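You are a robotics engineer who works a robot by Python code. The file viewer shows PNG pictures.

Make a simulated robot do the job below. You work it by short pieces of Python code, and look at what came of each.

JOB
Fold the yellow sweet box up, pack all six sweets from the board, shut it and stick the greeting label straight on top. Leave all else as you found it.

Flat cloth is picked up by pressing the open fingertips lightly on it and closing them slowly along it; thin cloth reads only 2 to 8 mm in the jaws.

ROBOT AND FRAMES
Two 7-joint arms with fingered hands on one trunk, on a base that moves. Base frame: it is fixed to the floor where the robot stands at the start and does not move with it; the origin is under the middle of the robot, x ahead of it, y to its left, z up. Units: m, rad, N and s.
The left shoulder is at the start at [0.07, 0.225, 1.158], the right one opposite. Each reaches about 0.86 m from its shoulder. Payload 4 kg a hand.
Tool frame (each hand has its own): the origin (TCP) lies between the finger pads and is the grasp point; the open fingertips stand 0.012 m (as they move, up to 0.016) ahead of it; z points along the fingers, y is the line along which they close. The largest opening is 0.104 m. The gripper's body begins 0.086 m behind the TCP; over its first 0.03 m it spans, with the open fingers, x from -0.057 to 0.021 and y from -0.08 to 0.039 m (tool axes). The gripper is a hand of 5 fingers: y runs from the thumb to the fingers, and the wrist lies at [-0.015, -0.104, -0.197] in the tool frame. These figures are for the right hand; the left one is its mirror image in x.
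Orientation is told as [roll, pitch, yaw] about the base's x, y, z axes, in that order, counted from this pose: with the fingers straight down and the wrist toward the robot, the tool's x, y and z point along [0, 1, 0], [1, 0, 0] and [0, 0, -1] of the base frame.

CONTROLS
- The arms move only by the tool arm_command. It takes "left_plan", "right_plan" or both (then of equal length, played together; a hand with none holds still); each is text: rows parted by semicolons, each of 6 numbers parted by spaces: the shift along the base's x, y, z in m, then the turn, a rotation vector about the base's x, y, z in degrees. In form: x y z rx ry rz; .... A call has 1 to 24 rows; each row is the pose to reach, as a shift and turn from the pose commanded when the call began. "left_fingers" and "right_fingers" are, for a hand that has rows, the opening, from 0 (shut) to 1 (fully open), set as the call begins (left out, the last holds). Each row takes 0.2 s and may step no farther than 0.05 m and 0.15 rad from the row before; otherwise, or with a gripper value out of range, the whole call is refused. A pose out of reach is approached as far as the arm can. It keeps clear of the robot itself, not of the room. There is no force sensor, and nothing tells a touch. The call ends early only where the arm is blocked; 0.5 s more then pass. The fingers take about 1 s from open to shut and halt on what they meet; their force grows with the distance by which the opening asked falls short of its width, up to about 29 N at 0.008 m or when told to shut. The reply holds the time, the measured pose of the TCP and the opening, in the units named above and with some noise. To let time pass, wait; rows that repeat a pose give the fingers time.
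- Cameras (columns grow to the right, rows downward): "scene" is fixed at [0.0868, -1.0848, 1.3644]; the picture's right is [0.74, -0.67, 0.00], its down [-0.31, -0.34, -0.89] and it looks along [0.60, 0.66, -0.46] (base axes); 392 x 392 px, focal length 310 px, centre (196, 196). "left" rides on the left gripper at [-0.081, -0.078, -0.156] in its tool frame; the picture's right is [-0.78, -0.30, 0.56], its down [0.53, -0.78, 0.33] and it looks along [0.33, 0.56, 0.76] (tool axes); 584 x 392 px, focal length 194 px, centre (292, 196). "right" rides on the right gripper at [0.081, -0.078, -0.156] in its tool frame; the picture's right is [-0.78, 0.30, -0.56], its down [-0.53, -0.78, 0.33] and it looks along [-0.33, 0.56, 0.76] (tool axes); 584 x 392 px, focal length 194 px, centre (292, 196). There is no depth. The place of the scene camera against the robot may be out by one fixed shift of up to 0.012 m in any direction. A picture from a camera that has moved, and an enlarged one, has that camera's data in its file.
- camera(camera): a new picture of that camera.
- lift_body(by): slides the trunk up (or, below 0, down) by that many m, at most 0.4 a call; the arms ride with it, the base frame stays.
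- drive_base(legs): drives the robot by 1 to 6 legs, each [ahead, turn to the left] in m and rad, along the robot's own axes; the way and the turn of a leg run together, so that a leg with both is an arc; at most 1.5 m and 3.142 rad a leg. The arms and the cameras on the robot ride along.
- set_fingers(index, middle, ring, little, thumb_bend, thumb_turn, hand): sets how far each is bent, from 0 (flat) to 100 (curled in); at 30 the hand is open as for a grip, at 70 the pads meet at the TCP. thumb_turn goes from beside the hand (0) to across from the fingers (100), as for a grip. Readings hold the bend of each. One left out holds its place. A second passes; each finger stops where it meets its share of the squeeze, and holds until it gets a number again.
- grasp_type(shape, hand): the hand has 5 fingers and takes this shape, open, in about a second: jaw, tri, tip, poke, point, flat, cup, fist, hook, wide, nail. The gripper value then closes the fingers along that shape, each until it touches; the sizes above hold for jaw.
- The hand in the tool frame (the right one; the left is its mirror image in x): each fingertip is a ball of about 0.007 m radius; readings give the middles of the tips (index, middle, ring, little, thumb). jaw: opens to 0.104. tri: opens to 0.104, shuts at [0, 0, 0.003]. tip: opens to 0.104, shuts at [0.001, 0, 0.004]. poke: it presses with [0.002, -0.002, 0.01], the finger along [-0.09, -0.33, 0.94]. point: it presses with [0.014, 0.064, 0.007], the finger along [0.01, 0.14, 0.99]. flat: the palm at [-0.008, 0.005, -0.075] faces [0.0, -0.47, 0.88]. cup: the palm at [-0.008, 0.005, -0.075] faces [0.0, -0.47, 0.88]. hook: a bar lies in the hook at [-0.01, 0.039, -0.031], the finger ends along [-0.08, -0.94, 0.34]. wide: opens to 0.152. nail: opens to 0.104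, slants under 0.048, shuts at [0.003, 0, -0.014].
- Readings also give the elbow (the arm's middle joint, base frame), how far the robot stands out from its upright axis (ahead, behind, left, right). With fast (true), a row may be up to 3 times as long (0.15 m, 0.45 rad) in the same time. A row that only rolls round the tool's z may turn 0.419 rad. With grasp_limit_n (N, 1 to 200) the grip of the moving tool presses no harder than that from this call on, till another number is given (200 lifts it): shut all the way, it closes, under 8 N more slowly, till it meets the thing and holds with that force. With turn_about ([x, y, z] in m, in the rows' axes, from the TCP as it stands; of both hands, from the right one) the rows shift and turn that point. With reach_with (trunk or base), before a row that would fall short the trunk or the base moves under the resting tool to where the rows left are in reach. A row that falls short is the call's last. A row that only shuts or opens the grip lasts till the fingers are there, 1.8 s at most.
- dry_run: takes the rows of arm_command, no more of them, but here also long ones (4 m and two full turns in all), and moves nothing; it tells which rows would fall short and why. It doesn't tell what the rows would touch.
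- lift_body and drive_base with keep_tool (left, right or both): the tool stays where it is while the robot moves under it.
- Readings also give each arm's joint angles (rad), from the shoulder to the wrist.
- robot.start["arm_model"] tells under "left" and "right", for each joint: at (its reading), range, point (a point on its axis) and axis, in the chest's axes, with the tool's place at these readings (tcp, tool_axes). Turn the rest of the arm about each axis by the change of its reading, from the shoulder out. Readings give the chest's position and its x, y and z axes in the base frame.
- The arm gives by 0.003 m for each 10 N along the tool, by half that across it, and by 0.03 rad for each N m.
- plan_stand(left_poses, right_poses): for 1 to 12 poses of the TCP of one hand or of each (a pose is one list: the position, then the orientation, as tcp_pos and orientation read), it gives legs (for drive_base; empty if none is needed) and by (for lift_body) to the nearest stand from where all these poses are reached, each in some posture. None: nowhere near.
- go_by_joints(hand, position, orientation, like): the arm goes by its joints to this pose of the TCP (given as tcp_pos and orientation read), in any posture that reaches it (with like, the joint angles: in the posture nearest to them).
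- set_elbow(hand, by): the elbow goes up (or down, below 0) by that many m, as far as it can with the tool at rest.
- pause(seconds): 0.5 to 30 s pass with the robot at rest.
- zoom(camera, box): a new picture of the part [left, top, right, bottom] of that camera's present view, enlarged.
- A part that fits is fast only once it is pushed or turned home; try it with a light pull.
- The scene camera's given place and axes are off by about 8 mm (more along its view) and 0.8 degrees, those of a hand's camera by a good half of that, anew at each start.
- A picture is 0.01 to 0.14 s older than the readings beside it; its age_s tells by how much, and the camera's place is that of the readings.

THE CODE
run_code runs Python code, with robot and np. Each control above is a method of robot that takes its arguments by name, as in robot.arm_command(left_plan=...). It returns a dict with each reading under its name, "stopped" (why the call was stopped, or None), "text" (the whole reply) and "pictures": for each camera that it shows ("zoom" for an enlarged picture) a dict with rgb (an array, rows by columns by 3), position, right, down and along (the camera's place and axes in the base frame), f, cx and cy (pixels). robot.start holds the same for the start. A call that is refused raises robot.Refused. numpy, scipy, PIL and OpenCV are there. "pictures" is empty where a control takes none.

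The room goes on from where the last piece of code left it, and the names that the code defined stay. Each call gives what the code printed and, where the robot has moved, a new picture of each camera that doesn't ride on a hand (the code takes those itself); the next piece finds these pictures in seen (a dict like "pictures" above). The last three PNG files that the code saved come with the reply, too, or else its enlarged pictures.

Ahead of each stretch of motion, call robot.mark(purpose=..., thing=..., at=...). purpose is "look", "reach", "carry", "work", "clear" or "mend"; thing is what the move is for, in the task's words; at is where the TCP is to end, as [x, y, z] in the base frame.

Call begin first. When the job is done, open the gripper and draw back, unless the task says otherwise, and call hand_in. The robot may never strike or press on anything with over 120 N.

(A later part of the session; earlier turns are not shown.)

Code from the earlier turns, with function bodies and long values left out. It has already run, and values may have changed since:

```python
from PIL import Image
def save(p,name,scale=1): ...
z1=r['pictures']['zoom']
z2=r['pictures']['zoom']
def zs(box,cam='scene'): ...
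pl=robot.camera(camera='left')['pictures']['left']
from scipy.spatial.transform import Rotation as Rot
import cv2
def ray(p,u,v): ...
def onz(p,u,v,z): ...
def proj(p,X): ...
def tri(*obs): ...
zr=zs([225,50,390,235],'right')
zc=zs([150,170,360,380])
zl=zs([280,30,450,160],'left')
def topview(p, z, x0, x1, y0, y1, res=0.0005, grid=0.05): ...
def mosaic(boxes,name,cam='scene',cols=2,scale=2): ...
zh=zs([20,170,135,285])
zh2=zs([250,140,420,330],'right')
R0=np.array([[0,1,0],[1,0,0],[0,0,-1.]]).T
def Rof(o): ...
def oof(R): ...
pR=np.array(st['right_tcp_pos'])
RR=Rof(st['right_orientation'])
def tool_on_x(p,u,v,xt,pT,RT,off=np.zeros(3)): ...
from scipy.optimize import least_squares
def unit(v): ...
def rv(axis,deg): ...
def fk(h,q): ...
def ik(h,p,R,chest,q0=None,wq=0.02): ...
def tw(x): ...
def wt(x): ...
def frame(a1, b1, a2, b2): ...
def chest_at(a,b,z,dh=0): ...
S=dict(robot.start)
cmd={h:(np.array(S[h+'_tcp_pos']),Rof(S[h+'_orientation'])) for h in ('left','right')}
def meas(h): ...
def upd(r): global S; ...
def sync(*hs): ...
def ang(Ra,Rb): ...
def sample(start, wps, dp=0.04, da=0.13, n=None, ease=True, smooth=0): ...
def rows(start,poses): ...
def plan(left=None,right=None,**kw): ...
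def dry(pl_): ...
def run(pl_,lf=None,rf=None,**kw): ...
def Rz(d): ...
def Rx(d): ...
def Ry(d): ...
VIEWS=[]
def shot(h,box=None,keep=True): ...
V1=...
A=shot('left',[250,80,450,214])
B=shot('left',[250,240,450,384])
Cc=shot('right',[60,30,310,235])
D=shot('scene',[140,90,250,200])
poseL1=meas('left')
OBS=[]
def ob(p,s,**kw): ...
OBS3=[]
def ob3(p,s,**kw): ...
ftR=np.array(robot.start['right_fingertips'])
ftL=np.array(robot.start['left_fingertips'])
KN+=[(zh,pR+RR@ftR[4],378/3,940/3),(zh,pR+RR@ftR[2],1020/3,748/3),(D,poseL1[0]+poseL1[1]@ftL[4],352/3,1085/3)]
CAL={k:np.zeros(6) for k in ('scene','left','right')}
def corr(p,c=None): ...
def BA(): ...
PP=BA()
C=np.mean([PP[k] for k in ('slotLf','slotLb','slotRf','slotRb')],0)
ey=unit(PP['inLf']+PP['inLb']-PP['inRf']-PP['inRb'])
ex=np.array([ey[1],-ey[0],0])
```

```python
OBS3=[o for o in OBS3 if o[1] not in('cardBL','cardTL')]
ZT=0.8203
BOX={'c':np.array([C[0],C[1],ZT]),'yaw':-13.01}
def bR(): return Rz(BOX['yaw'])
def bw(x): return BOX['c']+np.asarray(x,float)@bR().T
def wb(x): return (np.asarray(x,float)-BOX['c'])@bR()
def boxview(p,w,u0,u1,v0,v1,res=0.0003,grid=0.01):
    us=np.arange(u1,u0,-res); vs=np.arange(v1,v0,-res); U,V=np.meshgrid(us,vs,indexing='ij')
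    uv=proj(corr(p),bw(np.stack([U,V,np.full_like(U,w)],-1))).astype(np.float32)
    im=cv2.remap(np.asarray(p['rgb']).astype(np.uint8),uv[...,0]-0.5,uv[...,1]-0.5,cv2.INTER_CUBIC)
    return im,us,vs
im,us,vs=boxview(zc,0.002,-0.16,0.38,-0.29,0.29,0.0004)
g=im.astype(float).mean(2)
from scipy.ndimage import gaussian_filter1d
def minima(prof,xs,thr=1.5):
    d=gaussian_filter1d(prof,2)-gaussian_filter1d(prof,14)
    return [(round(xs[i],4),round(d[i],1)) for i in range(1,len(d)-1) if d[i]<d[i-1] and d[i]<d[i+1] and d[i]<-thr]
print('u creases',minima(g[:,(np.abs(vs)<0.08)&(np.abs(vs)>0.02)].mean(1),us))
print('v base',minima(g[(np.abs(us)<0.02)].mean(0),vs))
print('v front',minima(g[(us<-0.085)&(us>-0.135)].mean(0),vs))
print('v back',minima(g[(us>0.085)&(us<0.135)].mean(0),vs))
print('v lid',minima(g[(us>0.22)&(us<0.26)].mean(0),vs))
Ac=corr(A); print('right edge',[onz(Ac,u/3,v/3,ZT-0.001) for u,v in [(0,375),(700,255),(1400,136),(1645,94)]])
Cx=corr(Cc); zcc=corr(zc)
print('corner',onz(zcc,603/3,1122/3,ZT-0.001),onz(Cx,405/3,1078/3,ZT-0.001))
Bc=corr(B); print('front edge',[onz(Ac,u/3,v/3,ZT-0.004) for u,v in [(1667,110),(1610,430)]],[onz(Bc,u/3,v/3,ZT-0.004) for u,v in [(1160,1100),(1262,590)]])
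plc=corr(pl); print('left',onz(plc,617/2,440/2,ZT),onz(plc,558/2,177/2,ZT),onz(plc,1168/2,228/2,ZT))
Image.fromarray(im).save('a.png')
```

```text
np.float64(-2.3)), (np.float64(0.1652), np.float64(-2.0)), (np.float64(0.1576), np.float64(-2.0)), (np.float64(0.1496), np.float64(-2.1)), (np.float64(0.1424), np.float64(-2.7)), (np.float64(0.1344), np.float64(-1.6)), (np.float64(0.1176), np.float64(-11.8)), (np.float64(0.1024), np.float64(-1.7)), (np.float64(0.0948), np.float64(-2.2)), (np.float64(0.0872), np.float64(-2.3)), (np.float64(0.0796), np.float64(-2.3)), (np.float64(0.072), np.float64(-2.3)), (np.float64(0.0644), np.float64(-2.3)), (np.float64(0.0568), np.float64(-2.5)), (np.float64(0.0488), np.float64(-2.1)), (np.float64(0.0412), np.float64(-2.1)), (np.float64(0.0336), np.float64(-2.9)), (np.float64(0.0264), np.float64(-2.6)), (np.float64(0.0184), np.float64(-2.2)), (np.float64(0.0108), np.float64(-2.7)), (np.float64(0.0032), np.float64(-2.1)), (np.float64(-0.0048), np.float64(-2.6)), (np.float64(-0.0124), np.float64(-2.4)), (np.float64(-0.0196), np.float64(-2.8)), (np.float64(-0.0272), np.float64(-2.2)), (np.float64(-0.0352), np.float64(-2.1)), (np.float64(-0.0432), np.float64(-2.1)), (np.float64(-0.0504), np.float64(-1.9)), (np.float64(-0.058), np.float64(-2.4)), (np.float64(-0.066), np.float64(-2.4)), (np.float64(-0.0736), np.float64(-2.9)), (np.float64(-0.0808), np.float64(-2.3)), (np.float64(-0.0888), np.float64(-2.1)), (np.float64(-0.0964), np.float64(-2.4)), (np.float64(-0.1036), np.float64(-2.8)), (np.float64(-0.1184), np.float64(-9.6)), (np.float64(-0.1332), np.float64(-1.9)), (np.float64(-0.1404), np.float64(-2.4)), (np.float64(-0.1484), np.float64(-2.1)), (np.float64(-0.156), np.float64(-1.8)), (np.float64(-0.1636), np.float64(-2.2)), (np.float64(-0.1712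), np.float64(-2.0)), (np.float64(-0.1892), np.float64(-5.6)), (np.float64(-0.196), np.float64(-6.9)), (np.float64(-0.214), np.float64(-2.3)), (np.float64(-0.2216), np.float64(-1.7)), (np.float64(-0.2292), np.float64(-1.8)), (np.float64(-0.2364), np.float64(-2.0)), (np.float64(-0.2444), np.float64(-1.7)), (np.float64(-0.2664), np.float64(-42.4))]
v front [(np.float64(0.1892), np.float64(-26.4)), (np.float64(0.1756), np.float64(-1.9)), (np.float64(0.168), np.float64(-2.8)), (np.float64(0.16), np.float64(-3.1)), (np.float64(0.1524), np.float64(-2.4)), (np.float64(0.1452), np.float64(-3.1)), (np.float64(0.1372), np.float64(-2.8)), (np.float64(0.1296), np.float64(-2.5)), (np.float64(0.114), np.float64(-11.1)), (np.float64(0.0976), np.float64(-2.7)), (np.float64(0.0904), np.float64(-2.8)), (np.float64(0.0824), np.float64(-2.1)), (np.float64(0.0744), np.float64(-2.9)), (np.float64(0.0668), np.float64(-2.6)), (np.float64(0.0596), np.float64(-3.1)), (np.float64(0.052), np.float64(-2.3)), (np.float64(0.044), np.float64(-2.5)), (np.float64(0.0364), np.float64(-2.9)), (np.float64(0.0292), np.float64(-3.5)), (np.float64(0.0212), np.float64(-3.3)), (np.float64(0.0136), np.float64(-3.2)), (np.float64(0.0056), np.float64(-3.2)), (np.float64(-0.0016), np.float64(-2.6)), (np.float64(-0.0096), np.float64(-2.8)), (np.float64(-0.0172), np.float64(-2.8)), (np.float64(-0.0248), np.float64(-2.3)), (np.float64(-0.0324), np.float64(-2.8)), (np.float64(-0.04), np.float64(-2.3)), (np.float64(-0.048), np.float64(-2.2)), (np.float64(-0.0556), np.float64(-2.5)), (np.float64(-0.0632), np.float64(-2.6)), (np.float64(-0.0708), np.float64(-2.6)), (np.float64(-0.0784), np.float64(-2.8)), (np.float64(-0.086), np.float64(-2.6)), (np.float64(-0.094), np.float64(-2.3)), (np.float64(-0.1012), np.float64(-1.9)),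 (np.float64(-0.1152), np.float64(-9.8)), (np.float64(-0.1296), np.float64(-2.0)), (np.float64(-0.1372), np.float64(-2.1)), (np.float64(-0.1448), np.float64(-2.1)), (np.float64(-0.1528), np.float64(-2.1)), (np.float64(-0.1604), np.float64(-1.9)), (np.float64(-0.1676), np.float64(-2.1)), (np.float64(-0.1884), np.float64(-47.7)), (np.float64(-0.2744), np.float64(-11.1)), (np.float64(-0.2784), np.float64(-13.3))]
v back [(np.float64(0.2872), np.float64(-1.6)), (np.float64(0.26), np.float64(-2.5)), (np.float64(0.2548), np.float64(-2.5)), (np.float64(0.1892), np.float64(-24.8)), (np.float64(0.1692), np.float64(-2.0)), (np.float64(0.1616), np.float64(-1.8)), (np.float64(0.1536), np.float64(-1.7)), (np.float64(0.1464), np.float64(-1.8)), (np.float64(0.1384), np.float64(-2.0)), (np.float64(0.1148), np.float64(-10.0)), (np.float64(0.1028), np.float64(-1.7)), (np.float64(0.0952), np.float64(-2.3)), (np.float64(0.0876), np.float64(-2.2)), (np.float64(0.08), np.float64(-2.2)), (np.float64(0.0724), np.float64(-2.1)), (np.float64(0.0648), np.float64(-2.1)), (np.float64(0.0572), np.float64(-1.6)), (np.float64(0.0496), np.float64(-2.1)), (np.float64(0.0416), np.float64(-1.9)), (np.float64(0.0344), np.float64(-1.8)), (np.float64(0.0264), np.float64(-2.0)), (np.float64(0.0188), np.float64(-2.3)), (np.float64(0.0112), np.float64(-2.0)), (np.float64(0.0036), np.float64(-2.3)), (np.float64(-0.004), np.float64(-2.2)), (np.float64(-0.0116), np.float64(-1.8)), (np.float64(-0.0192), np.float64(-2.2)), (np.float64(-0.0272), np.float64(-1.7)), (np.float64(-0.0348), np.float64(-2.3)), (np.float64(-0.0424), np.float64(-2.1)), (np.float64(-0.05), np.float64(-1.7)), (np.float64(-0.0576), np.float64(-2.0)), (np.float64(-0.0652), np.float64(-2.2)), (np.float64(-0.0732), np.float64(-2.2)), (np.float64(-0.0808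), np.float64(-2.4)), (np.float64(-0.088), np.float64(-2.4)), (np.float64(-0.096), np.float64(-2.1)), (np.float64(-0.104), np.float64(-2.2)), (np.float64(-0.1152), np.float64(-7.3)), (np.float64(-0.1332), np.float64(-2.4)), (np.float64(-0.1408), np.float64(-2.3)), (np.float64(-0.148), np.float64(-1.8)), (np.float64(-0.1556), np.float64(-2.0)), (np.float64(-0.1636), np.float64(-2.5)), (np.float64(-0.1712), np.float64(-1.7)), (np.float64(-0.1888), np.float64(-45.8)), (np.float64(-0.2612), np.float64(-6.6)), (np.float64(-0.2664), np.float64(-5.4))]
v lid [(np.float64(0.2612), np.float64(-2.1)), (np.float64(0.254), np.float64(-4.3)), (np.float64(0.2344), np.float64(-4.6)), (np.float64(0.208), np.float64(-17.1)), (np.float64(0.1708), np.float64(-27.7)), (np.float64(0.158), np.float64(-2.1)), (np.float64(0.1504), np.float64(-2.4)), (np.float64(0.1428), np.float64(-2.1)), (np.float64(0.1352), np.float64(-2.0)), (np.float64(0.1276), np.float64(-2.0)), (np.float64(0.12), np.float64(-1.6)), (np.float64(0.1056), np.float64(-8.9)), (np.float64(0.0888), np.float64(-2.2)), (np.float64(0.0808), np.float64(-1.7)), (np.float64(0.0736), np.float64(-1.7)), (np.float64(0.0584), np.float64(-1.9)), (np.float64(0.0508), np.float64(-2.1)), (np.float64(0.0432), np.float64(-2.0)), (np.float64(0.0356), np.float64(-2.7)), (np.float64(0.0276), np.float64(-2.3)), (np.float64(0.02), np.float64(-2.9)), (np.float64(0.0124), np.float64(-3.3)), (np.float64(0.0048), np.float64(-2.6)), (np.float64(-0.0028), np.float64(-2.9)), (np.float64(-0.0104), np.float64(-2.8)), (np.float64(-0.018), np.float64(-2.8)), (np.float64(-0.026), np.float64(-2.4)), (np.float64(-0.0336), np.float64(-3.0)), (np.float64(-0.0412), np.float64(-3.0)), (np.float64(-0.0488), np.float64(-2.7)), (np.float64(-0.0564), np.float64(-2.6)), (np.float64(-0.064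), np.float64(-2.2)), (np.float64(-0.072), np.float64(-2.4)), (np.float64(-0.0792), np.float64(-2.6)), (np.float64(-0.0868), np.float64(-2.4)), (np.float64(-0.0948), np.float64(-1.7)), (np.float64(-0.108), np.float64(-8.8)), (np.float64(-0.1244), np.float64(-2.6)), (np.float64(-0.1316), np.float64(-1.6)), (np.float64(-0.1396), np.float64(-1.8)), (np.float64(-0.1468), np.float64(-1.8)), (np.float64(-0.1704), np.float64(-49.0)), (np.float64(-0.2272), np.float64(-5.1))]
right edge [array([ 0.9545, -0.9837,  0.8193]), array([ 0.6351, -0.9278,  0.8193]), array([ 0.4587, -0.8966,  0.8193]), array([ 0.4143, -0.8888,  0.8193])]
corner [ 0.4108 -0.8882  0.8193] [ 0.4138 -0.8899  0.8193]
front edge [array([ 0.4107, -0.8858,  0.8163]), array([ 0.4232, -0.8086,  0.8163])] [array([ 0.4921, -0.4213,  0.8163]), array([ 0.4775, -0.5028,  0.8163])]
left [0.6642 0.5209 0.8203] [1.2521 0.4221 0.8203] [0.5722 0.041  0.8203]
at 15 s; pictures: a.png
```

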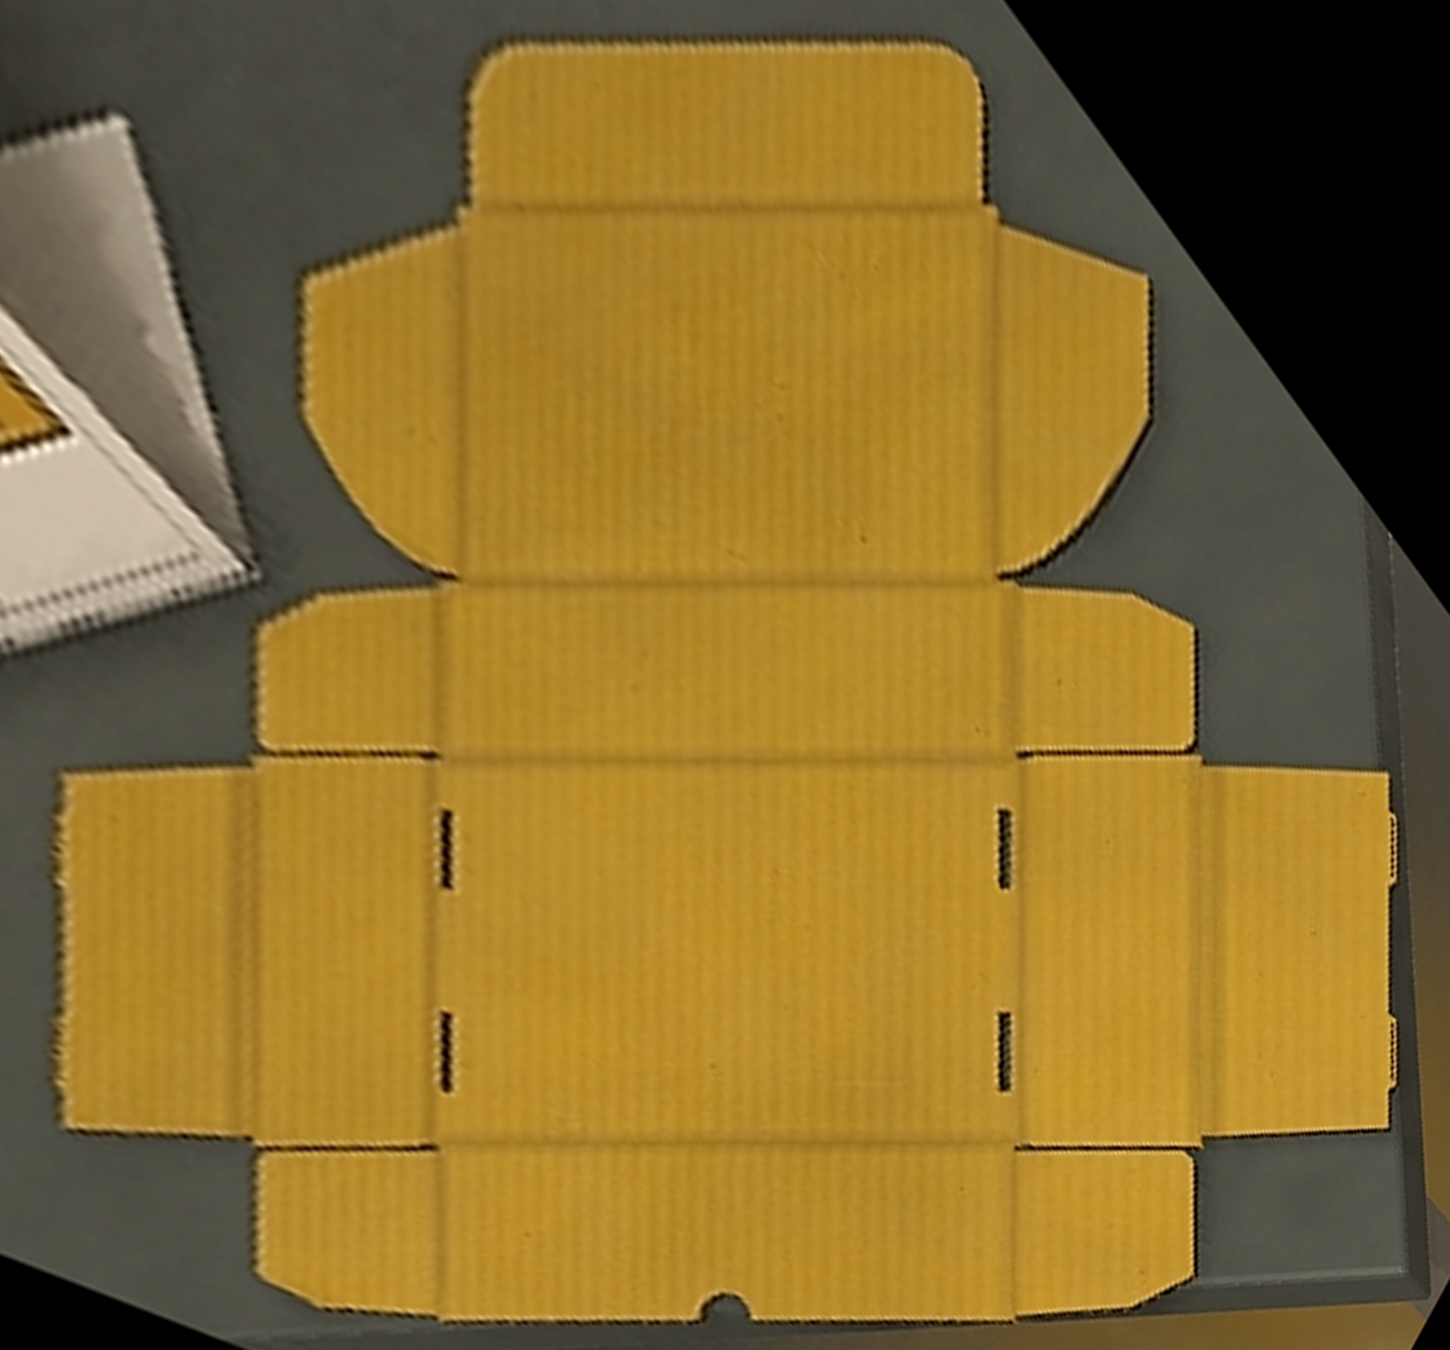

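```python
TH=np.radians(-9.95); TO=np.array([0.4102,-0.8885,ZT]); TR=Rz(-9.95)
# articulated model: flat coordinates (u,v)
def mir(poly,s): return [(u,v*s) for u,v in poly]
PAN={'base':(None,None,None,[(-.076,-.118),(.076,-.118),(.076,.118),(-.076,.118)]),
'front':('base',(-.076,0),(0,1,0),[(-.076,-.1155),(-.147,-.1155),(-.147,-.011),(-.137,0),(-.147,.011),(-.147,.1155),(-.076,.1155)]),
'back':('base',(.076,0),(0,-1,0),[(.076,-.1155),(.1472,-.1155),(.1472,.1155),(.076,.1155)]),
'lid':('back',(.1472,0),(0,-1,0),[(.1472,-.107),(.2968,-.107),(.2968,.107),(.1472,.107)]),
'tuck':('lid',(.2968,0),(0,-1,0),[(.2968,-.103),(.342,-.103),(.356,-.097),(.362,-.083),(.362,.083),(.356,.097),(.342,.103),(.2968,.103)])}
for nm,s in (('L',1),('R',-1)):
    PAN['earF'+nm]=('front',(0,.1147*s),(s,0,0),mir([(-.079,.1147),(-.0805,.183),(-.085,.187),(-.1293,.187),(-.1418,.163),(-.145,.1147)],s))
    PAN['earB'+nm]=('back',(0,.1147*s),(s,0,0),mir([(.079,.1147),(.0805,.183),(.085,.187),(.13,.187),(.1425,.163),(.145,.1147)],s))
    PAN['out'+nm]=('base',(0,.118*s),(s,0,0),mir([(-.078,.118),(-.078,.1892),(.078,.1892),(.078,.118)],s))
    PAN['top'+nm]=('out'+nm,(0,.1892*s),(s,0,0),mir([(-.0735,.1892),(-.0735,.196),(.0735,.196),(.0735,.1892)],s))
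    PAN['in'+nm]=('top'+nm,(0,.196*s),(s,0,0),mir([(-.0735,.196),(-.0707,.265),(-.055,.265),(-.053,.268),(-.028,.268),(-.026,.265),(.026,.265),(.028,.268),(.053,.268),(.055,.265),(.0707,.265),(.0735,.196)],s))
    PAN['flap'+nm]=('lid',(0,.107*s),(s,0,0),mir([(.1498,.107),(.153,.122),(.163,.137),(.185,.155),(.2136,.1693),(.2693,.169),(.291,.107)],s))
ANG={k:0. for k in PAN}
def ptf(k,A=None):
    A=ANG if A is None else A
    par,h,ax,_=PAN[k]
    if par is None: return np.eye(3),np.zeros(3)
    Rp,tp=ptf(par,A); h=np.array([h[0],h[1],0.001]); Ri=rv(ax,A[k])
    return Rp@Ri, Rp@(h-Ri@h)+tp
def ppt(k,u,v,w=0.001,A=None):
    R,t=ptf(k,A); return R@np.array([u,v,w])+t
def ppoly(k,A=None):
    R,t=ptf(k,A); return np.array([[u,v,0.001] for u,v in PAN[k][3]])@R.T+t
def overlay(p,name=None,s=2,extra=None,model=True):
    im=cv2.resize(np.asarray(p['rgb']).astype(np.uint8),None,fx=s,fy=s,interpolation=cv2.INTER_CUBIC); c=corr(p)
    if model:
        for k in PAN:
            X=bw(ppoly(k))
            if ((X-c['position'])@c['along']).min()<0.02: continue
            cv2.polylines(im,[np.round(proj(c,X)*s*8).astype(np.int32)],True,(0,120,255),1,cv2.LINE_AA,3)
    if extra is not None:
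        for X in extra: cv2.circle(im,tuple(np.round(proj(c,X)*s).astype(int)),3,(255,0,0),-1)
    if name: Image.fromarray(im).save(name)
    return im
def tips(h):
    p,R=meas(h); return p+np.array(S[h+'_fingertips'])@R.T
print('box in table',wt(BOX['c']))
RL=bR()@Rz(-70)@R0
pl1=plan(left=[(bw([0.017,0.025,0.06]),RL),(bw([0.02,0.02,0.025]),RL,0.025),(bw([0.02,0.02,0.011]),RL,0.007)])
r=dry(pl1)
if 'fall short' not in r['text']:
    robot.mark(purpose='reach',thing='yellow sweet box',at=list(bw([0.02,0.02,0.011])))
    r=run(pl1); print(S['left_fingertips'],S['left_bend']); print(wb(tips('left')))
    overlay(shot('scene',[150,170,360,380]),'a.png',3,tips('left')); overlay(shot('right',[60,30,310,235]),'b.png',2,tips('left'))
```

```text
box in table [0.1423 0.2622 0.    ]
dry(9 rows): every row is in reach
left fingertips at the last pose, as now bent (base frame): [[0.621, -0.699, 0.829], [0.638, -0.698, 0.828], [0.655, -0.697, 0.832], [0.669, -0.692, 0.851], [0.612, -0.582, 0.83]]
left T [0.1632 0.2795 0.0145] err mm [-0.1 -1.6  3.5] deg 0.48 w 0.1035 q [ 0.79  0.62 -0.76  1.54  1.41 -1.34 -0.83]
[[-0.0062, 0.0573, 0.0031], [0.011, 0.0599, 0.0045], [0.0282, 0.0599, -0.0003], [0.0437, 0.057, -0.0191], [-0.0002, -0.0597, 0.002]] [30.0, 30.0, 30.0, 30.0, 30.0, 97.0]
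[[ 0.0336 -0.0376  0.0116]
 [ 0.0507 -0.0342  0.0103]
 [ 0.0668 -0.0283  0.0152]
 [ 0.0803 -0.0203  0.0341]
 [-0.0005  0.0745  0.0123]]
at 17 s; pictures: scene, a.png, b.png
```

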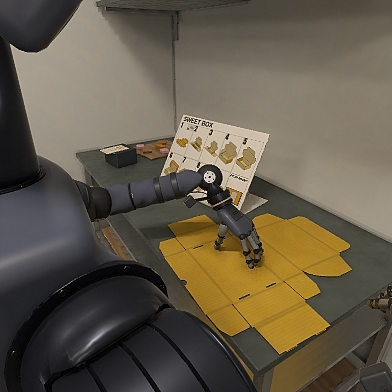

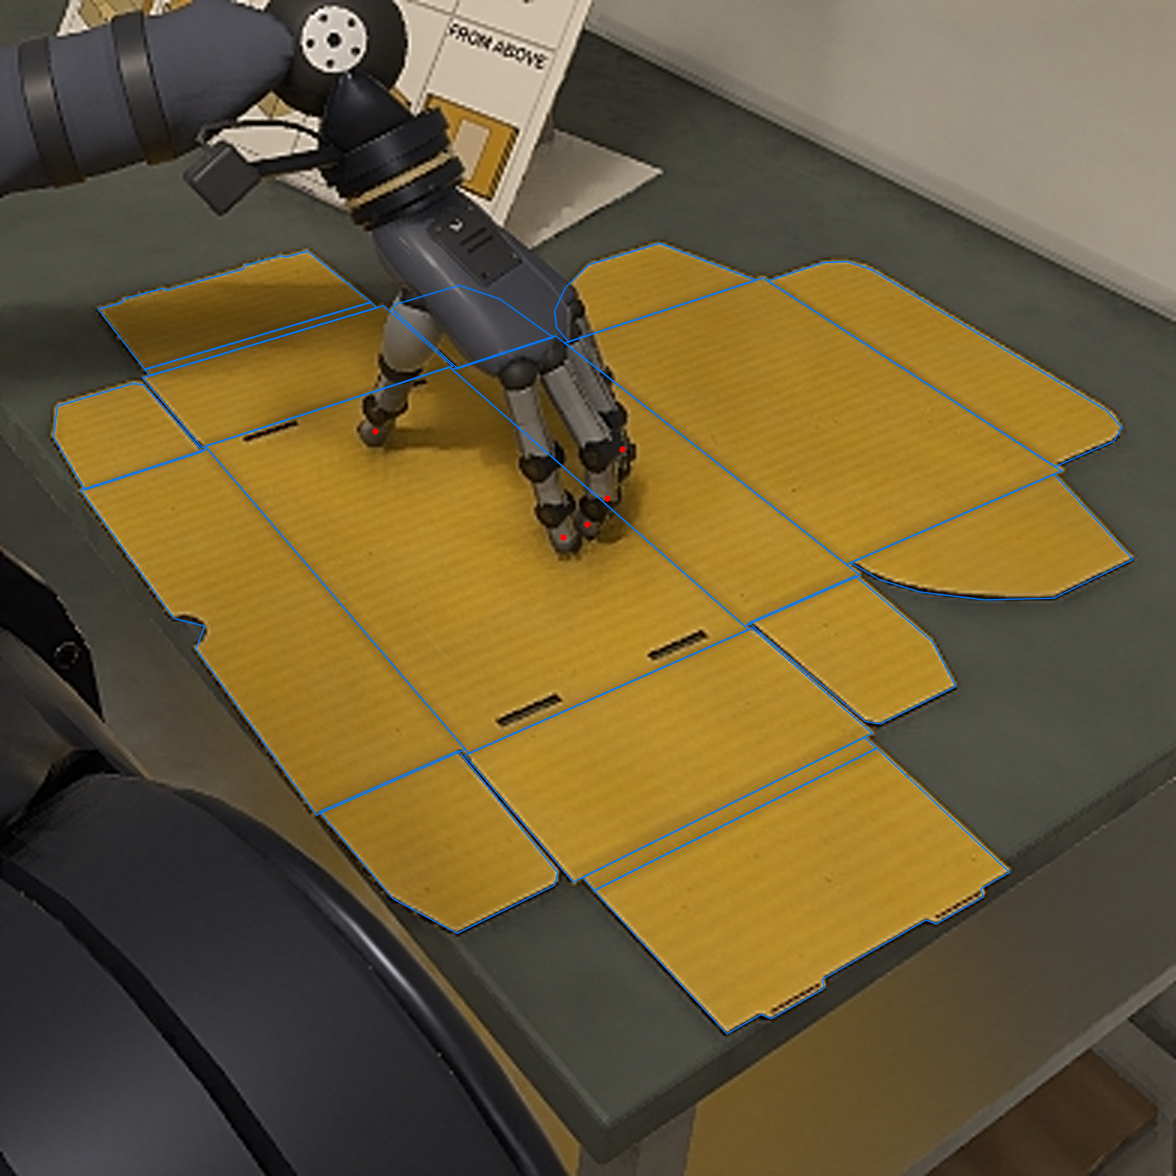

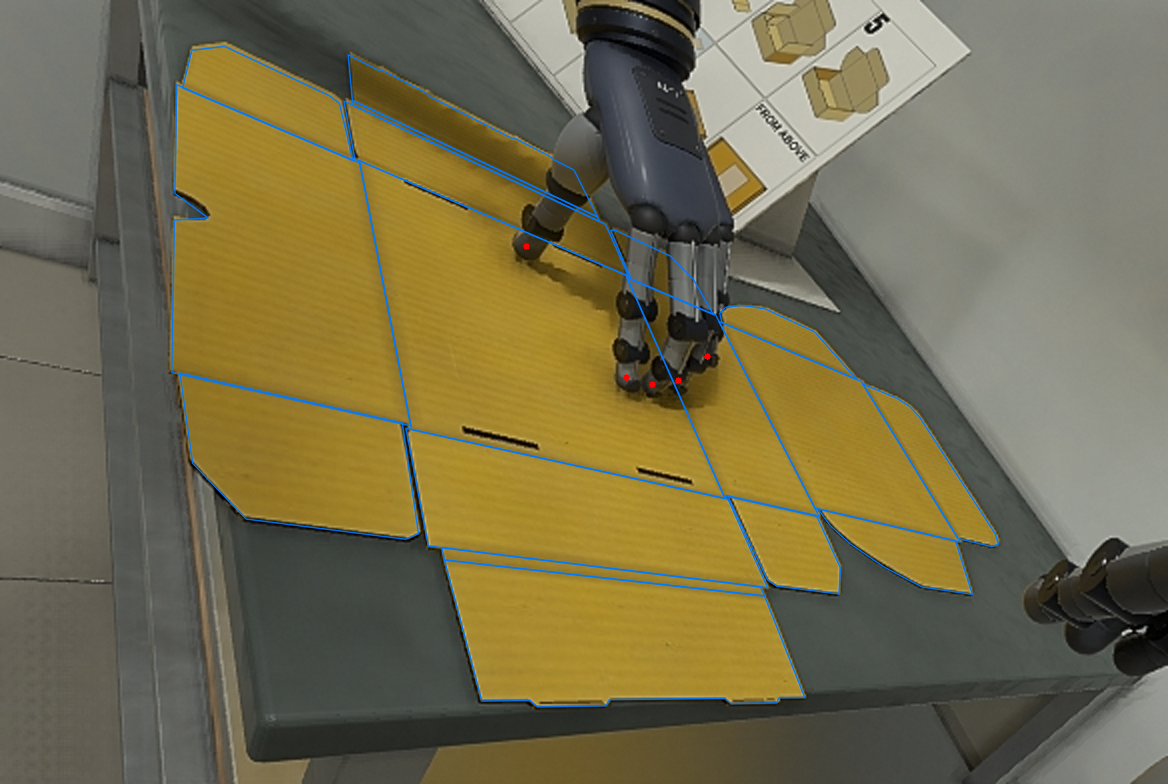

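```python
z=shot('right',[170,80,270,165]); overlay(z,'c.png',2,model=False)
def carry_pose(h,newc,newyaw,dz=0):
    Rd=Rz(newyaw-BOX['yaw']); p,R=cmd[h]
    return (np.asarray(newc)+Rd@(p-BOX['c'])+[0,0,dz],Rd@R)
nc=tw([0.10,0.083,0]); wp=carry_pose('left',nc,-9.95,-0.0005)
pl2=plan(left=[wp],dp=0.02); r=dry(pl2)
if 'fall short' not in r['text']:
    robot.mark(purpose='carry',thing='yellow sweet box',at=list(wp[0]))
    r=run(pl2); BOX['c']=nc; BOX['yaw']=-9.95
    print(S['left_fingertips'],S['left_bend']); print(wb(tips('left')))
    overlay(shot('scene',[172,172,392,392]),'a.png',3,tips('left')); overlay(shot('right'),'b.png',2.5,tips('left'))
```

```text
dry(11 rows): every row is in reach
left fingertips at the last pose, as now bent (base frame): [[0.55, -0.867, 0.829], [0.567, -0.866, 0.828], [0.584, -0.863, 0.832], [0.598, -0.857, 0.851], [0.536, -0.751, 0.83]]
left T [0.1193 0.102  0.0135] err mm [-0.7 -1.   3. ] deg 0.42 w 0.1041 q [ 0.77  0.35 -0.94  1.74  1.06 -1.29 -0.34]
[[-0.0062, 0.0573, 0.0031], [0.0108, 0.0611, 0.0034], [0.0282, 0.0599, -0.0003], [0.0437, 0.057, -0.0191], [-0.0002, -0.0597, 0.002]] [30.0, 29.0, 30.0, 30.0, 30.0, 97.0]
[[ 0.033  -0.037   0.0107]
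 [ 0.0502 -0.0347  0.0105]
 [ 0.0662 -0.0277  0.0142]
 [ 0.0796 -0.0196  0.0331]
 [-0.0012  0.0751  0.0112]]
at 20 s; pictures: scene, c.png, a.png, b.png
```

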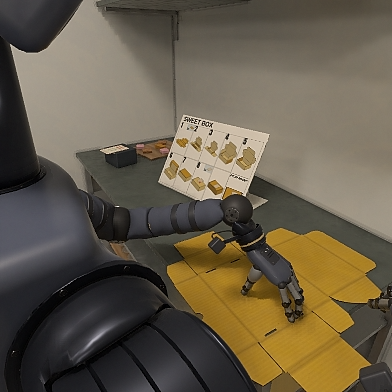

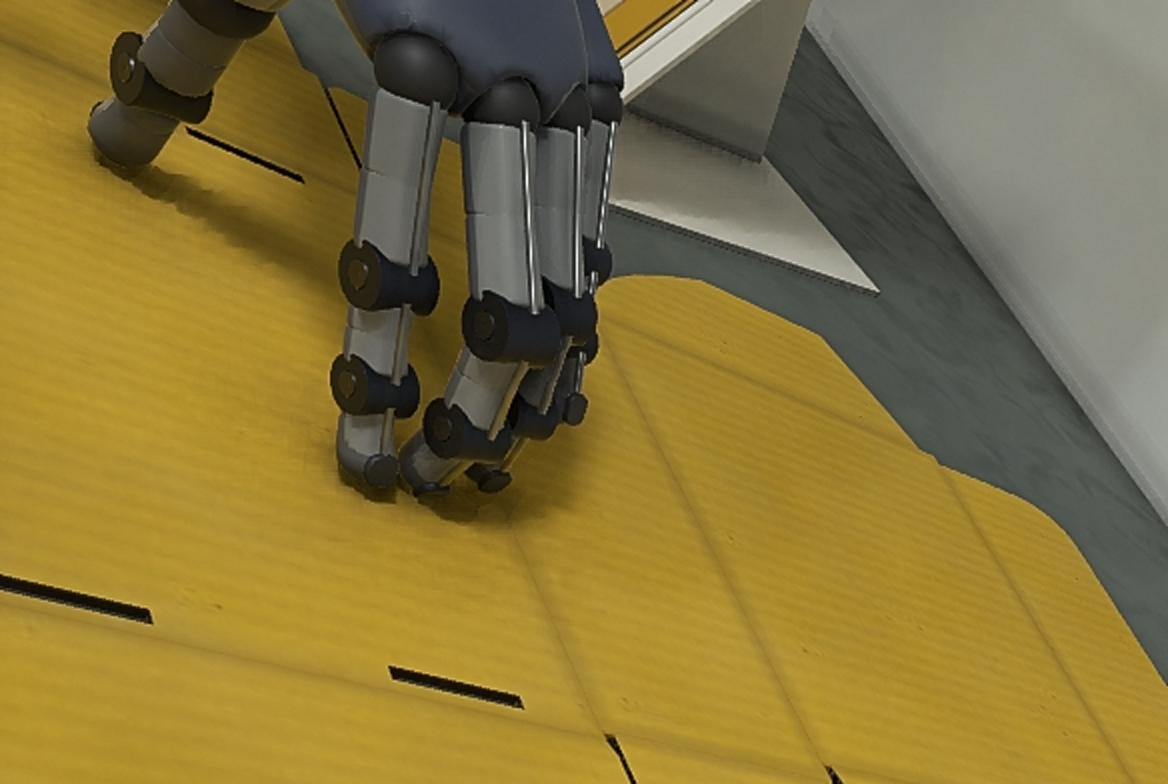

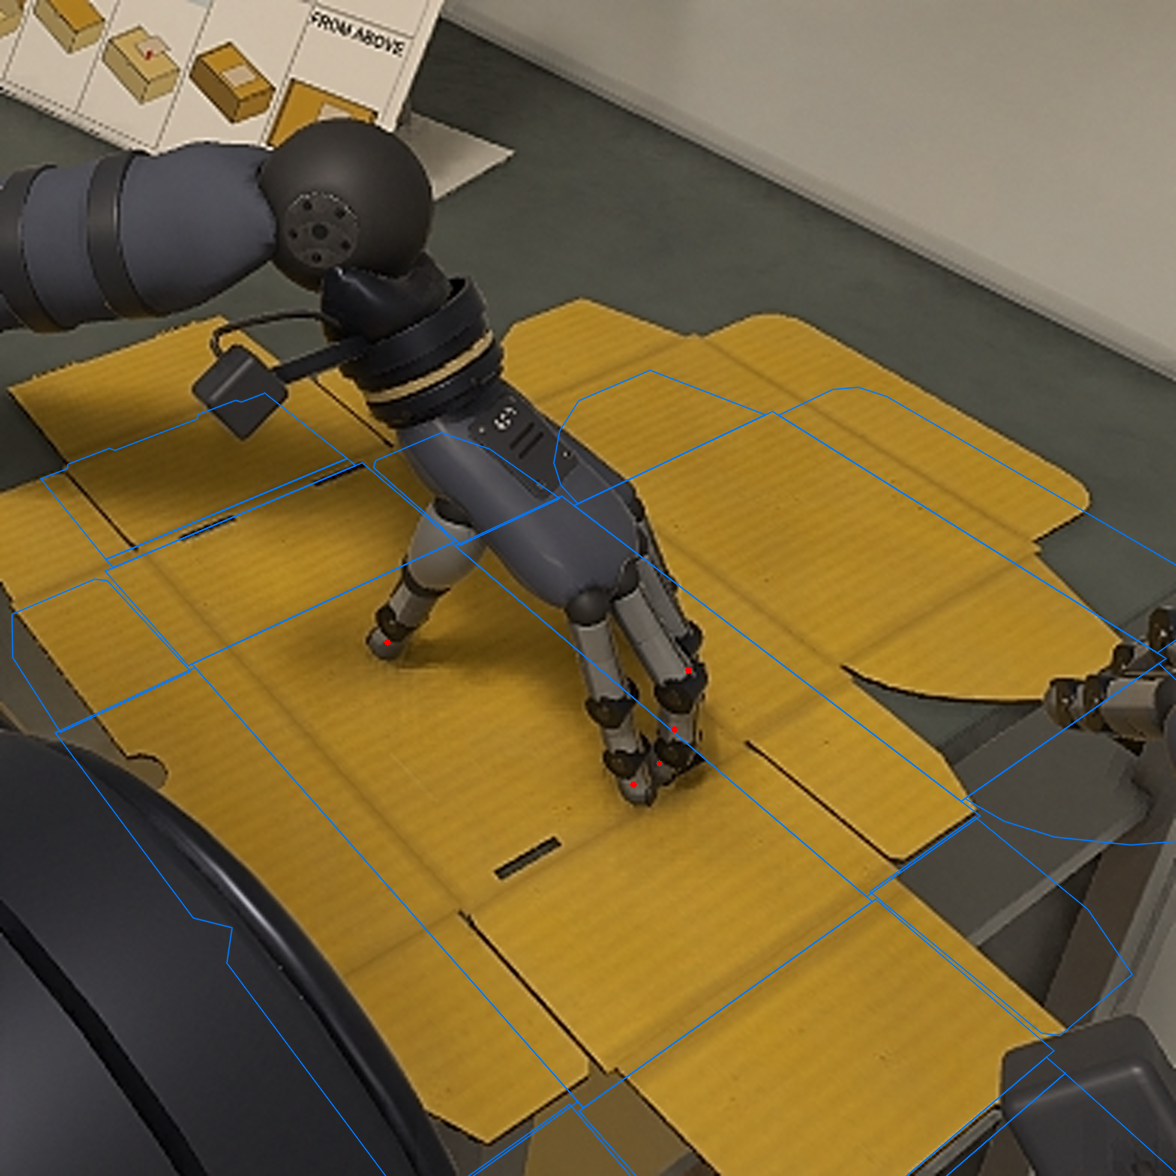

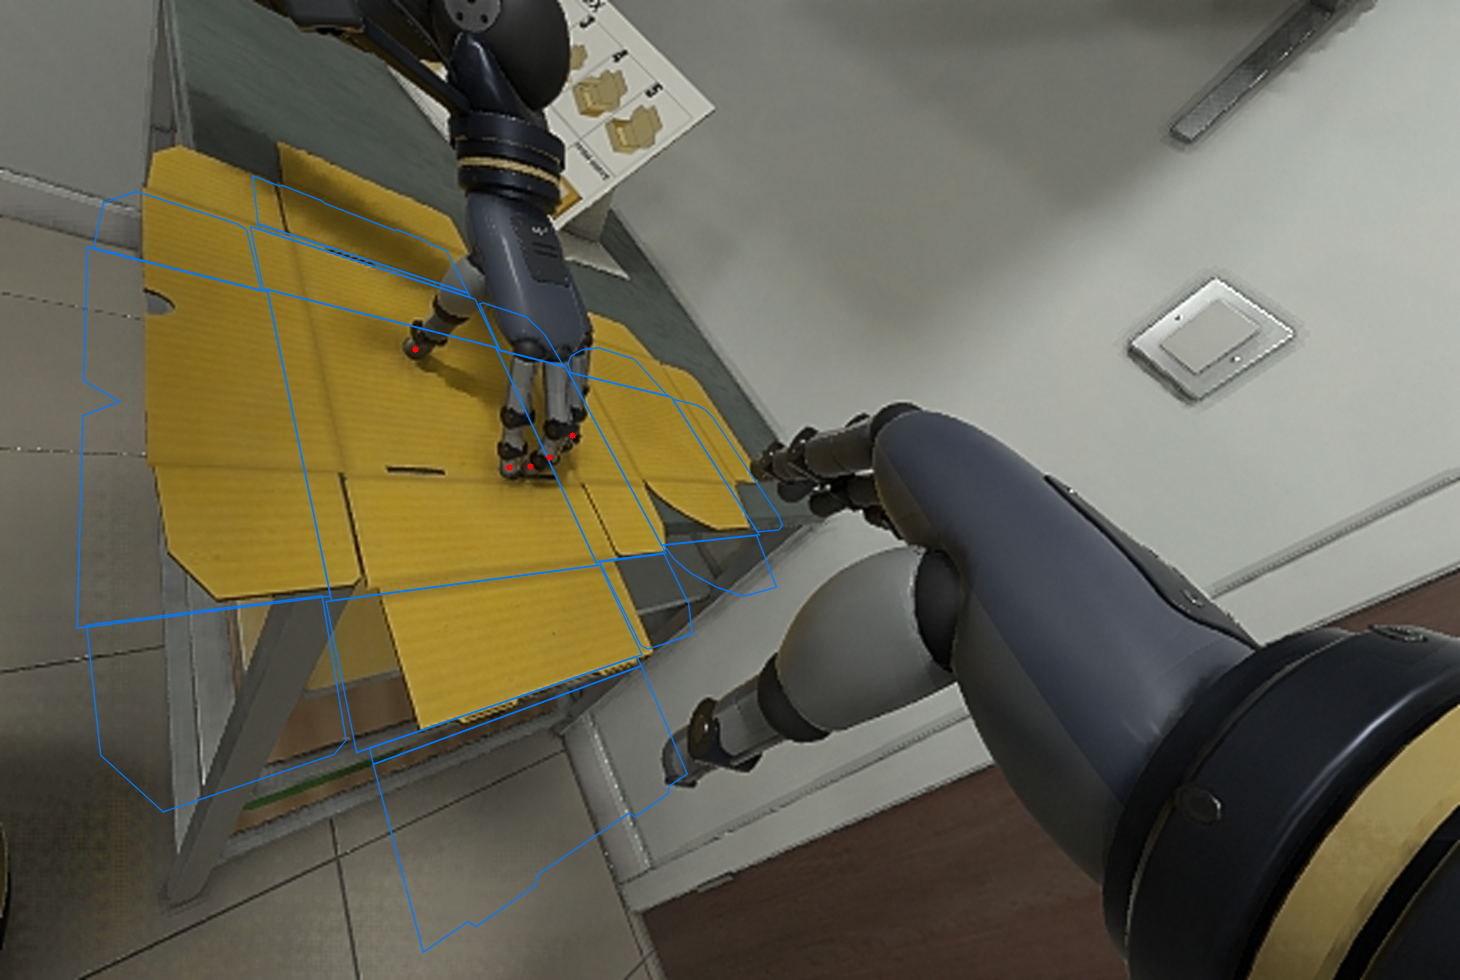

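```python
FE={'inLf':('inL',-.0707,.265),'inLb':('inL',.0707,.265),'inRf':('inR',-.0707,-.265),'inRb':('inR',.0707,-.265),
'earFL':('earFL',-.1293,.187),'earFR':('earFR',-.1293,-.187),'earBL':('earBL',.13,.187),'earBR':('earBR',.13,-.187),
'earFLc':('earFL',-.1418,.163),'earFRc':('earFR',-.1418,-.163),'earBLc':('earBL',.1425,.163),'earBRc':('earBR',.1425,-.163),
'earFLi':('earFL',-.085,.187),'earFRi':('earFR',-.085,-.187),'earBLi':('earBL',.085,.187),'earBRi':('earBR',.085,-.187),
'slotLf':('base',-.0405,.1118),'slotLb':('base',.0405,.1118),'slotRf':('base',-.0405,-.1118),'slotRb':('base',.0405,-.1118),
'cutFL':('base',-.078,.116),'cutFR':('base',-.078,-.116),'cutBL':('base',.0785,.116),'cutBR':('base',.0785,-.116),
'frontL':('front',-.147,.1155),'frontR':('front',-.147,-.1155),'notch':('front',-.137,0),'flapL':('flapL',.2693,.169),'flapR':('flapR',.2693,-.169),'flapL2':('flapL',.2136,.1693),'flapR2':('flapR',.2136,-.1693),
'cutLidR':('back',.1485,-.109),'cutLidL':('back',.1485,.109),'lidRf':('lid',.2975,-.107),'lidLf':('lid',.2975,.107),
'outRf':('outR',-.078,-.19),'outRb':('outR',.078,-.19),'outLf':('outL',-.078,.19),'outLb':('outL',.078,.19),
'tuckR':('tuck',.356,-.097),'tuckL':('tuck',.356,.097),'backR':('back',.1472,-.1155),'backL':('back',.1472,.1155)}
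def fit(obs,free=(),pose=True,w=0.002):
    # obs: list of (picture, scale, dict name->(u,v))
    free=list(free); c0=BOX['c'].copy(); y0=BOX['yaw']; a0=np.array([ANG[k] for k in free])
    cs=[corr(o[0]) for o in obs]
    def setx(x):
        if pose: BOX['c']=c0+[x[0]*1e-3,x[1]*1e-3,0]; BOX['yaw']=y0+x[2]
        for i,k in enumerate(free): ANG[k]=x[3+i]
    def f(x):
        setx(x); res=[]
        for (p,s,d),c in zip(obs,cs):
            for k,uv in d.items():
                X=bw(ppt(*FE[k],w=w)); dist=(X-c['position'])@c['along']
                res+=list((proj(c,X)-np.array(uv)/s)*dist/c['f']*1000)
        return np.r_[res,x[:3]*0.002,(x[3:]-a0)*0.002]
    s=least_squares(f,np.r_[0,0,0,a0],loss='soft_l1',f_scale=2); setx(s.x)
    n=sum(len(o[2]) for o in obs); e=np.linalg.norm(s.fun[:2*n].reshape(-1,2),axis=1)
    print('box in table',wt(BOX['c'])[:2],'yaw rel',round(BOX['yaw']+9.95,2),{k:round(ANG[k],1) for k in free},'res mm',dict(zip([k for o in obs for k in o[2]],np.round(e,1).tolist())))
fit([(VIEWS[-2],3,dict(inLf=(10,388),inLb=(221,316),slotLf=(208,527),slotLb=(340,474),slotRf=(528,858),cutFR=(462,912),cutBR=(748,742),cutLidR=(843,666),flapL=(581,298),lidRf=(1040,551),earFR=(487,1140))),
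     (VIEWS[-1],2.5,dict(inRf=(421,728),inRb=(651,650),earFR=(217,597),slotRf=(416,470),frontR=(149,464),flapR=(749,527)))],free=['outR','inR'])
z=shot('right',[170,120,270,200]); overlay(z,'c.png',2,model=False)
```

```text
box in table [0.1194 0.1582] yaw rel -0.67 {'outR': np.float64(-6.9), 'inR': np.float64(13.9)} res mm {'inLf': 0.6, 'inLb': 0.2, 'slotLf': 0.6, 'slotLb': 0.2, 'slotRf': 0.6, 'cutFR': 0.8, 'cutBR': 1.0, 'cutLidR': 1.2, 'flapL': 1.4, 'lidRf': 1.3, 'earFR': 0.7, 'inRf': 0.8, 'inRb': 0.7, 'frontR': 0.2, 'flapR': 0.6}
at 20 s; pictures: c.png
```

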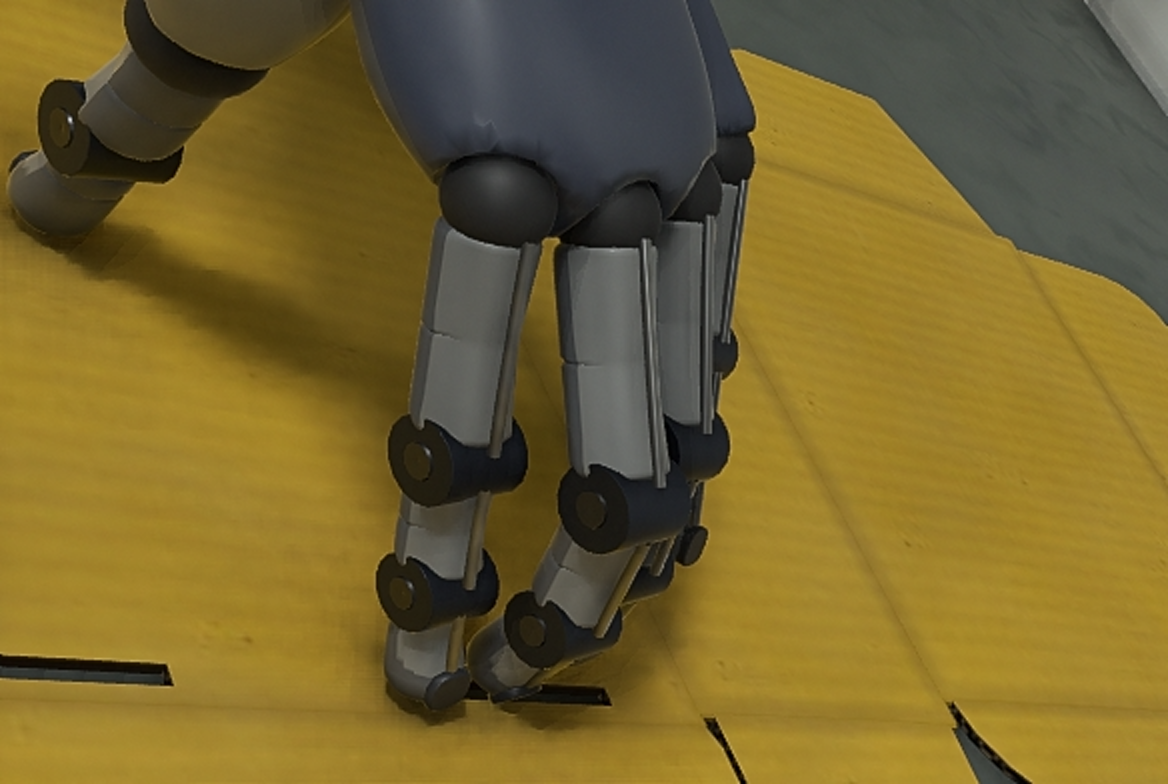

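```python
RLh=bR()@Rz(-80)@Ry(10)@R0
p0=cmd['left'][0]
tipL=np.array([0.011,0.106,-0.025])
goal=bw([0.015,0.0,0.045])-RLh@tipL
print(wb(goal))
pl3=plan(left=[(p0+[0,0,0.015],cmd['left'][1],0.02),(goal,RLh)]); r=dry(pl3)
if 'fall short' not in r['text']:
    robot.mark(purpose='mend',thing='yellow sweet box',at=list(goal))
    r=run(pl3); 
    upd(robot.grasp_type(shape='flat',hand='left')); upd(robot.grasp_type(shape='flat',hand='right'))
    print(S['left_fingertips'],S['left_bend'],S['right_fingertips']); print(wb(tips('left')))
    overlay(shot('scene',[172,172,392,392]),'a.png',3,tips('left')); overlay(shot('right'),'b.png',2.5,tips('left'))
```

```text
[-0.0147  0.1052  0.0388]
dry(6 rows): every row is in reach
left fingertips at the last pose, as now bent (base frame): [[0.553, -0.705, 0.847], [0.57, -0.708, 0.845], [0.587, -0.707, 0.849], [0.602, -0.708, 0.869], [0.561, -0.59, 0.868]]
left T [0.1063 0.2619 0.0391] err mm [ 0.4 -1.7  0.3] deg 0.31 w 0.1041 q [ 0.85  0.65 -0.84  1.77  1.35 -1.51 -0.69]
[[-0.0109, 0.0931, -0.0196], [0.0107, 0.1059, -0.0185], [0.0314, 0.0931, -0.0186], [0.0542, 0.0728, -0.0319], [-0.0408, 0.057, -0.0474]] [2.0, 0.0, 3.0, 4.0, 32.0, 0.0] [[0.0109, 0.0932, -0.0205], [-0.0105, 0.1061, -0.0183], [-0.0319, 0.0954, -0.0205], [-0.0539, 0.0726, -0.0327], [0.0478, 0.0508, -0.0446]]
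[[-0.01    0.0086  0.0426]
 [ 0.0134 -0.      0.0393]
 [ 0.0317  0.0159  0.0416]
 [ 0.0512  0.0372  0.0582]
 [-0.0446  0.0339  0.0762]]
at 24 s; pictures: scene, a.png, b.png
```

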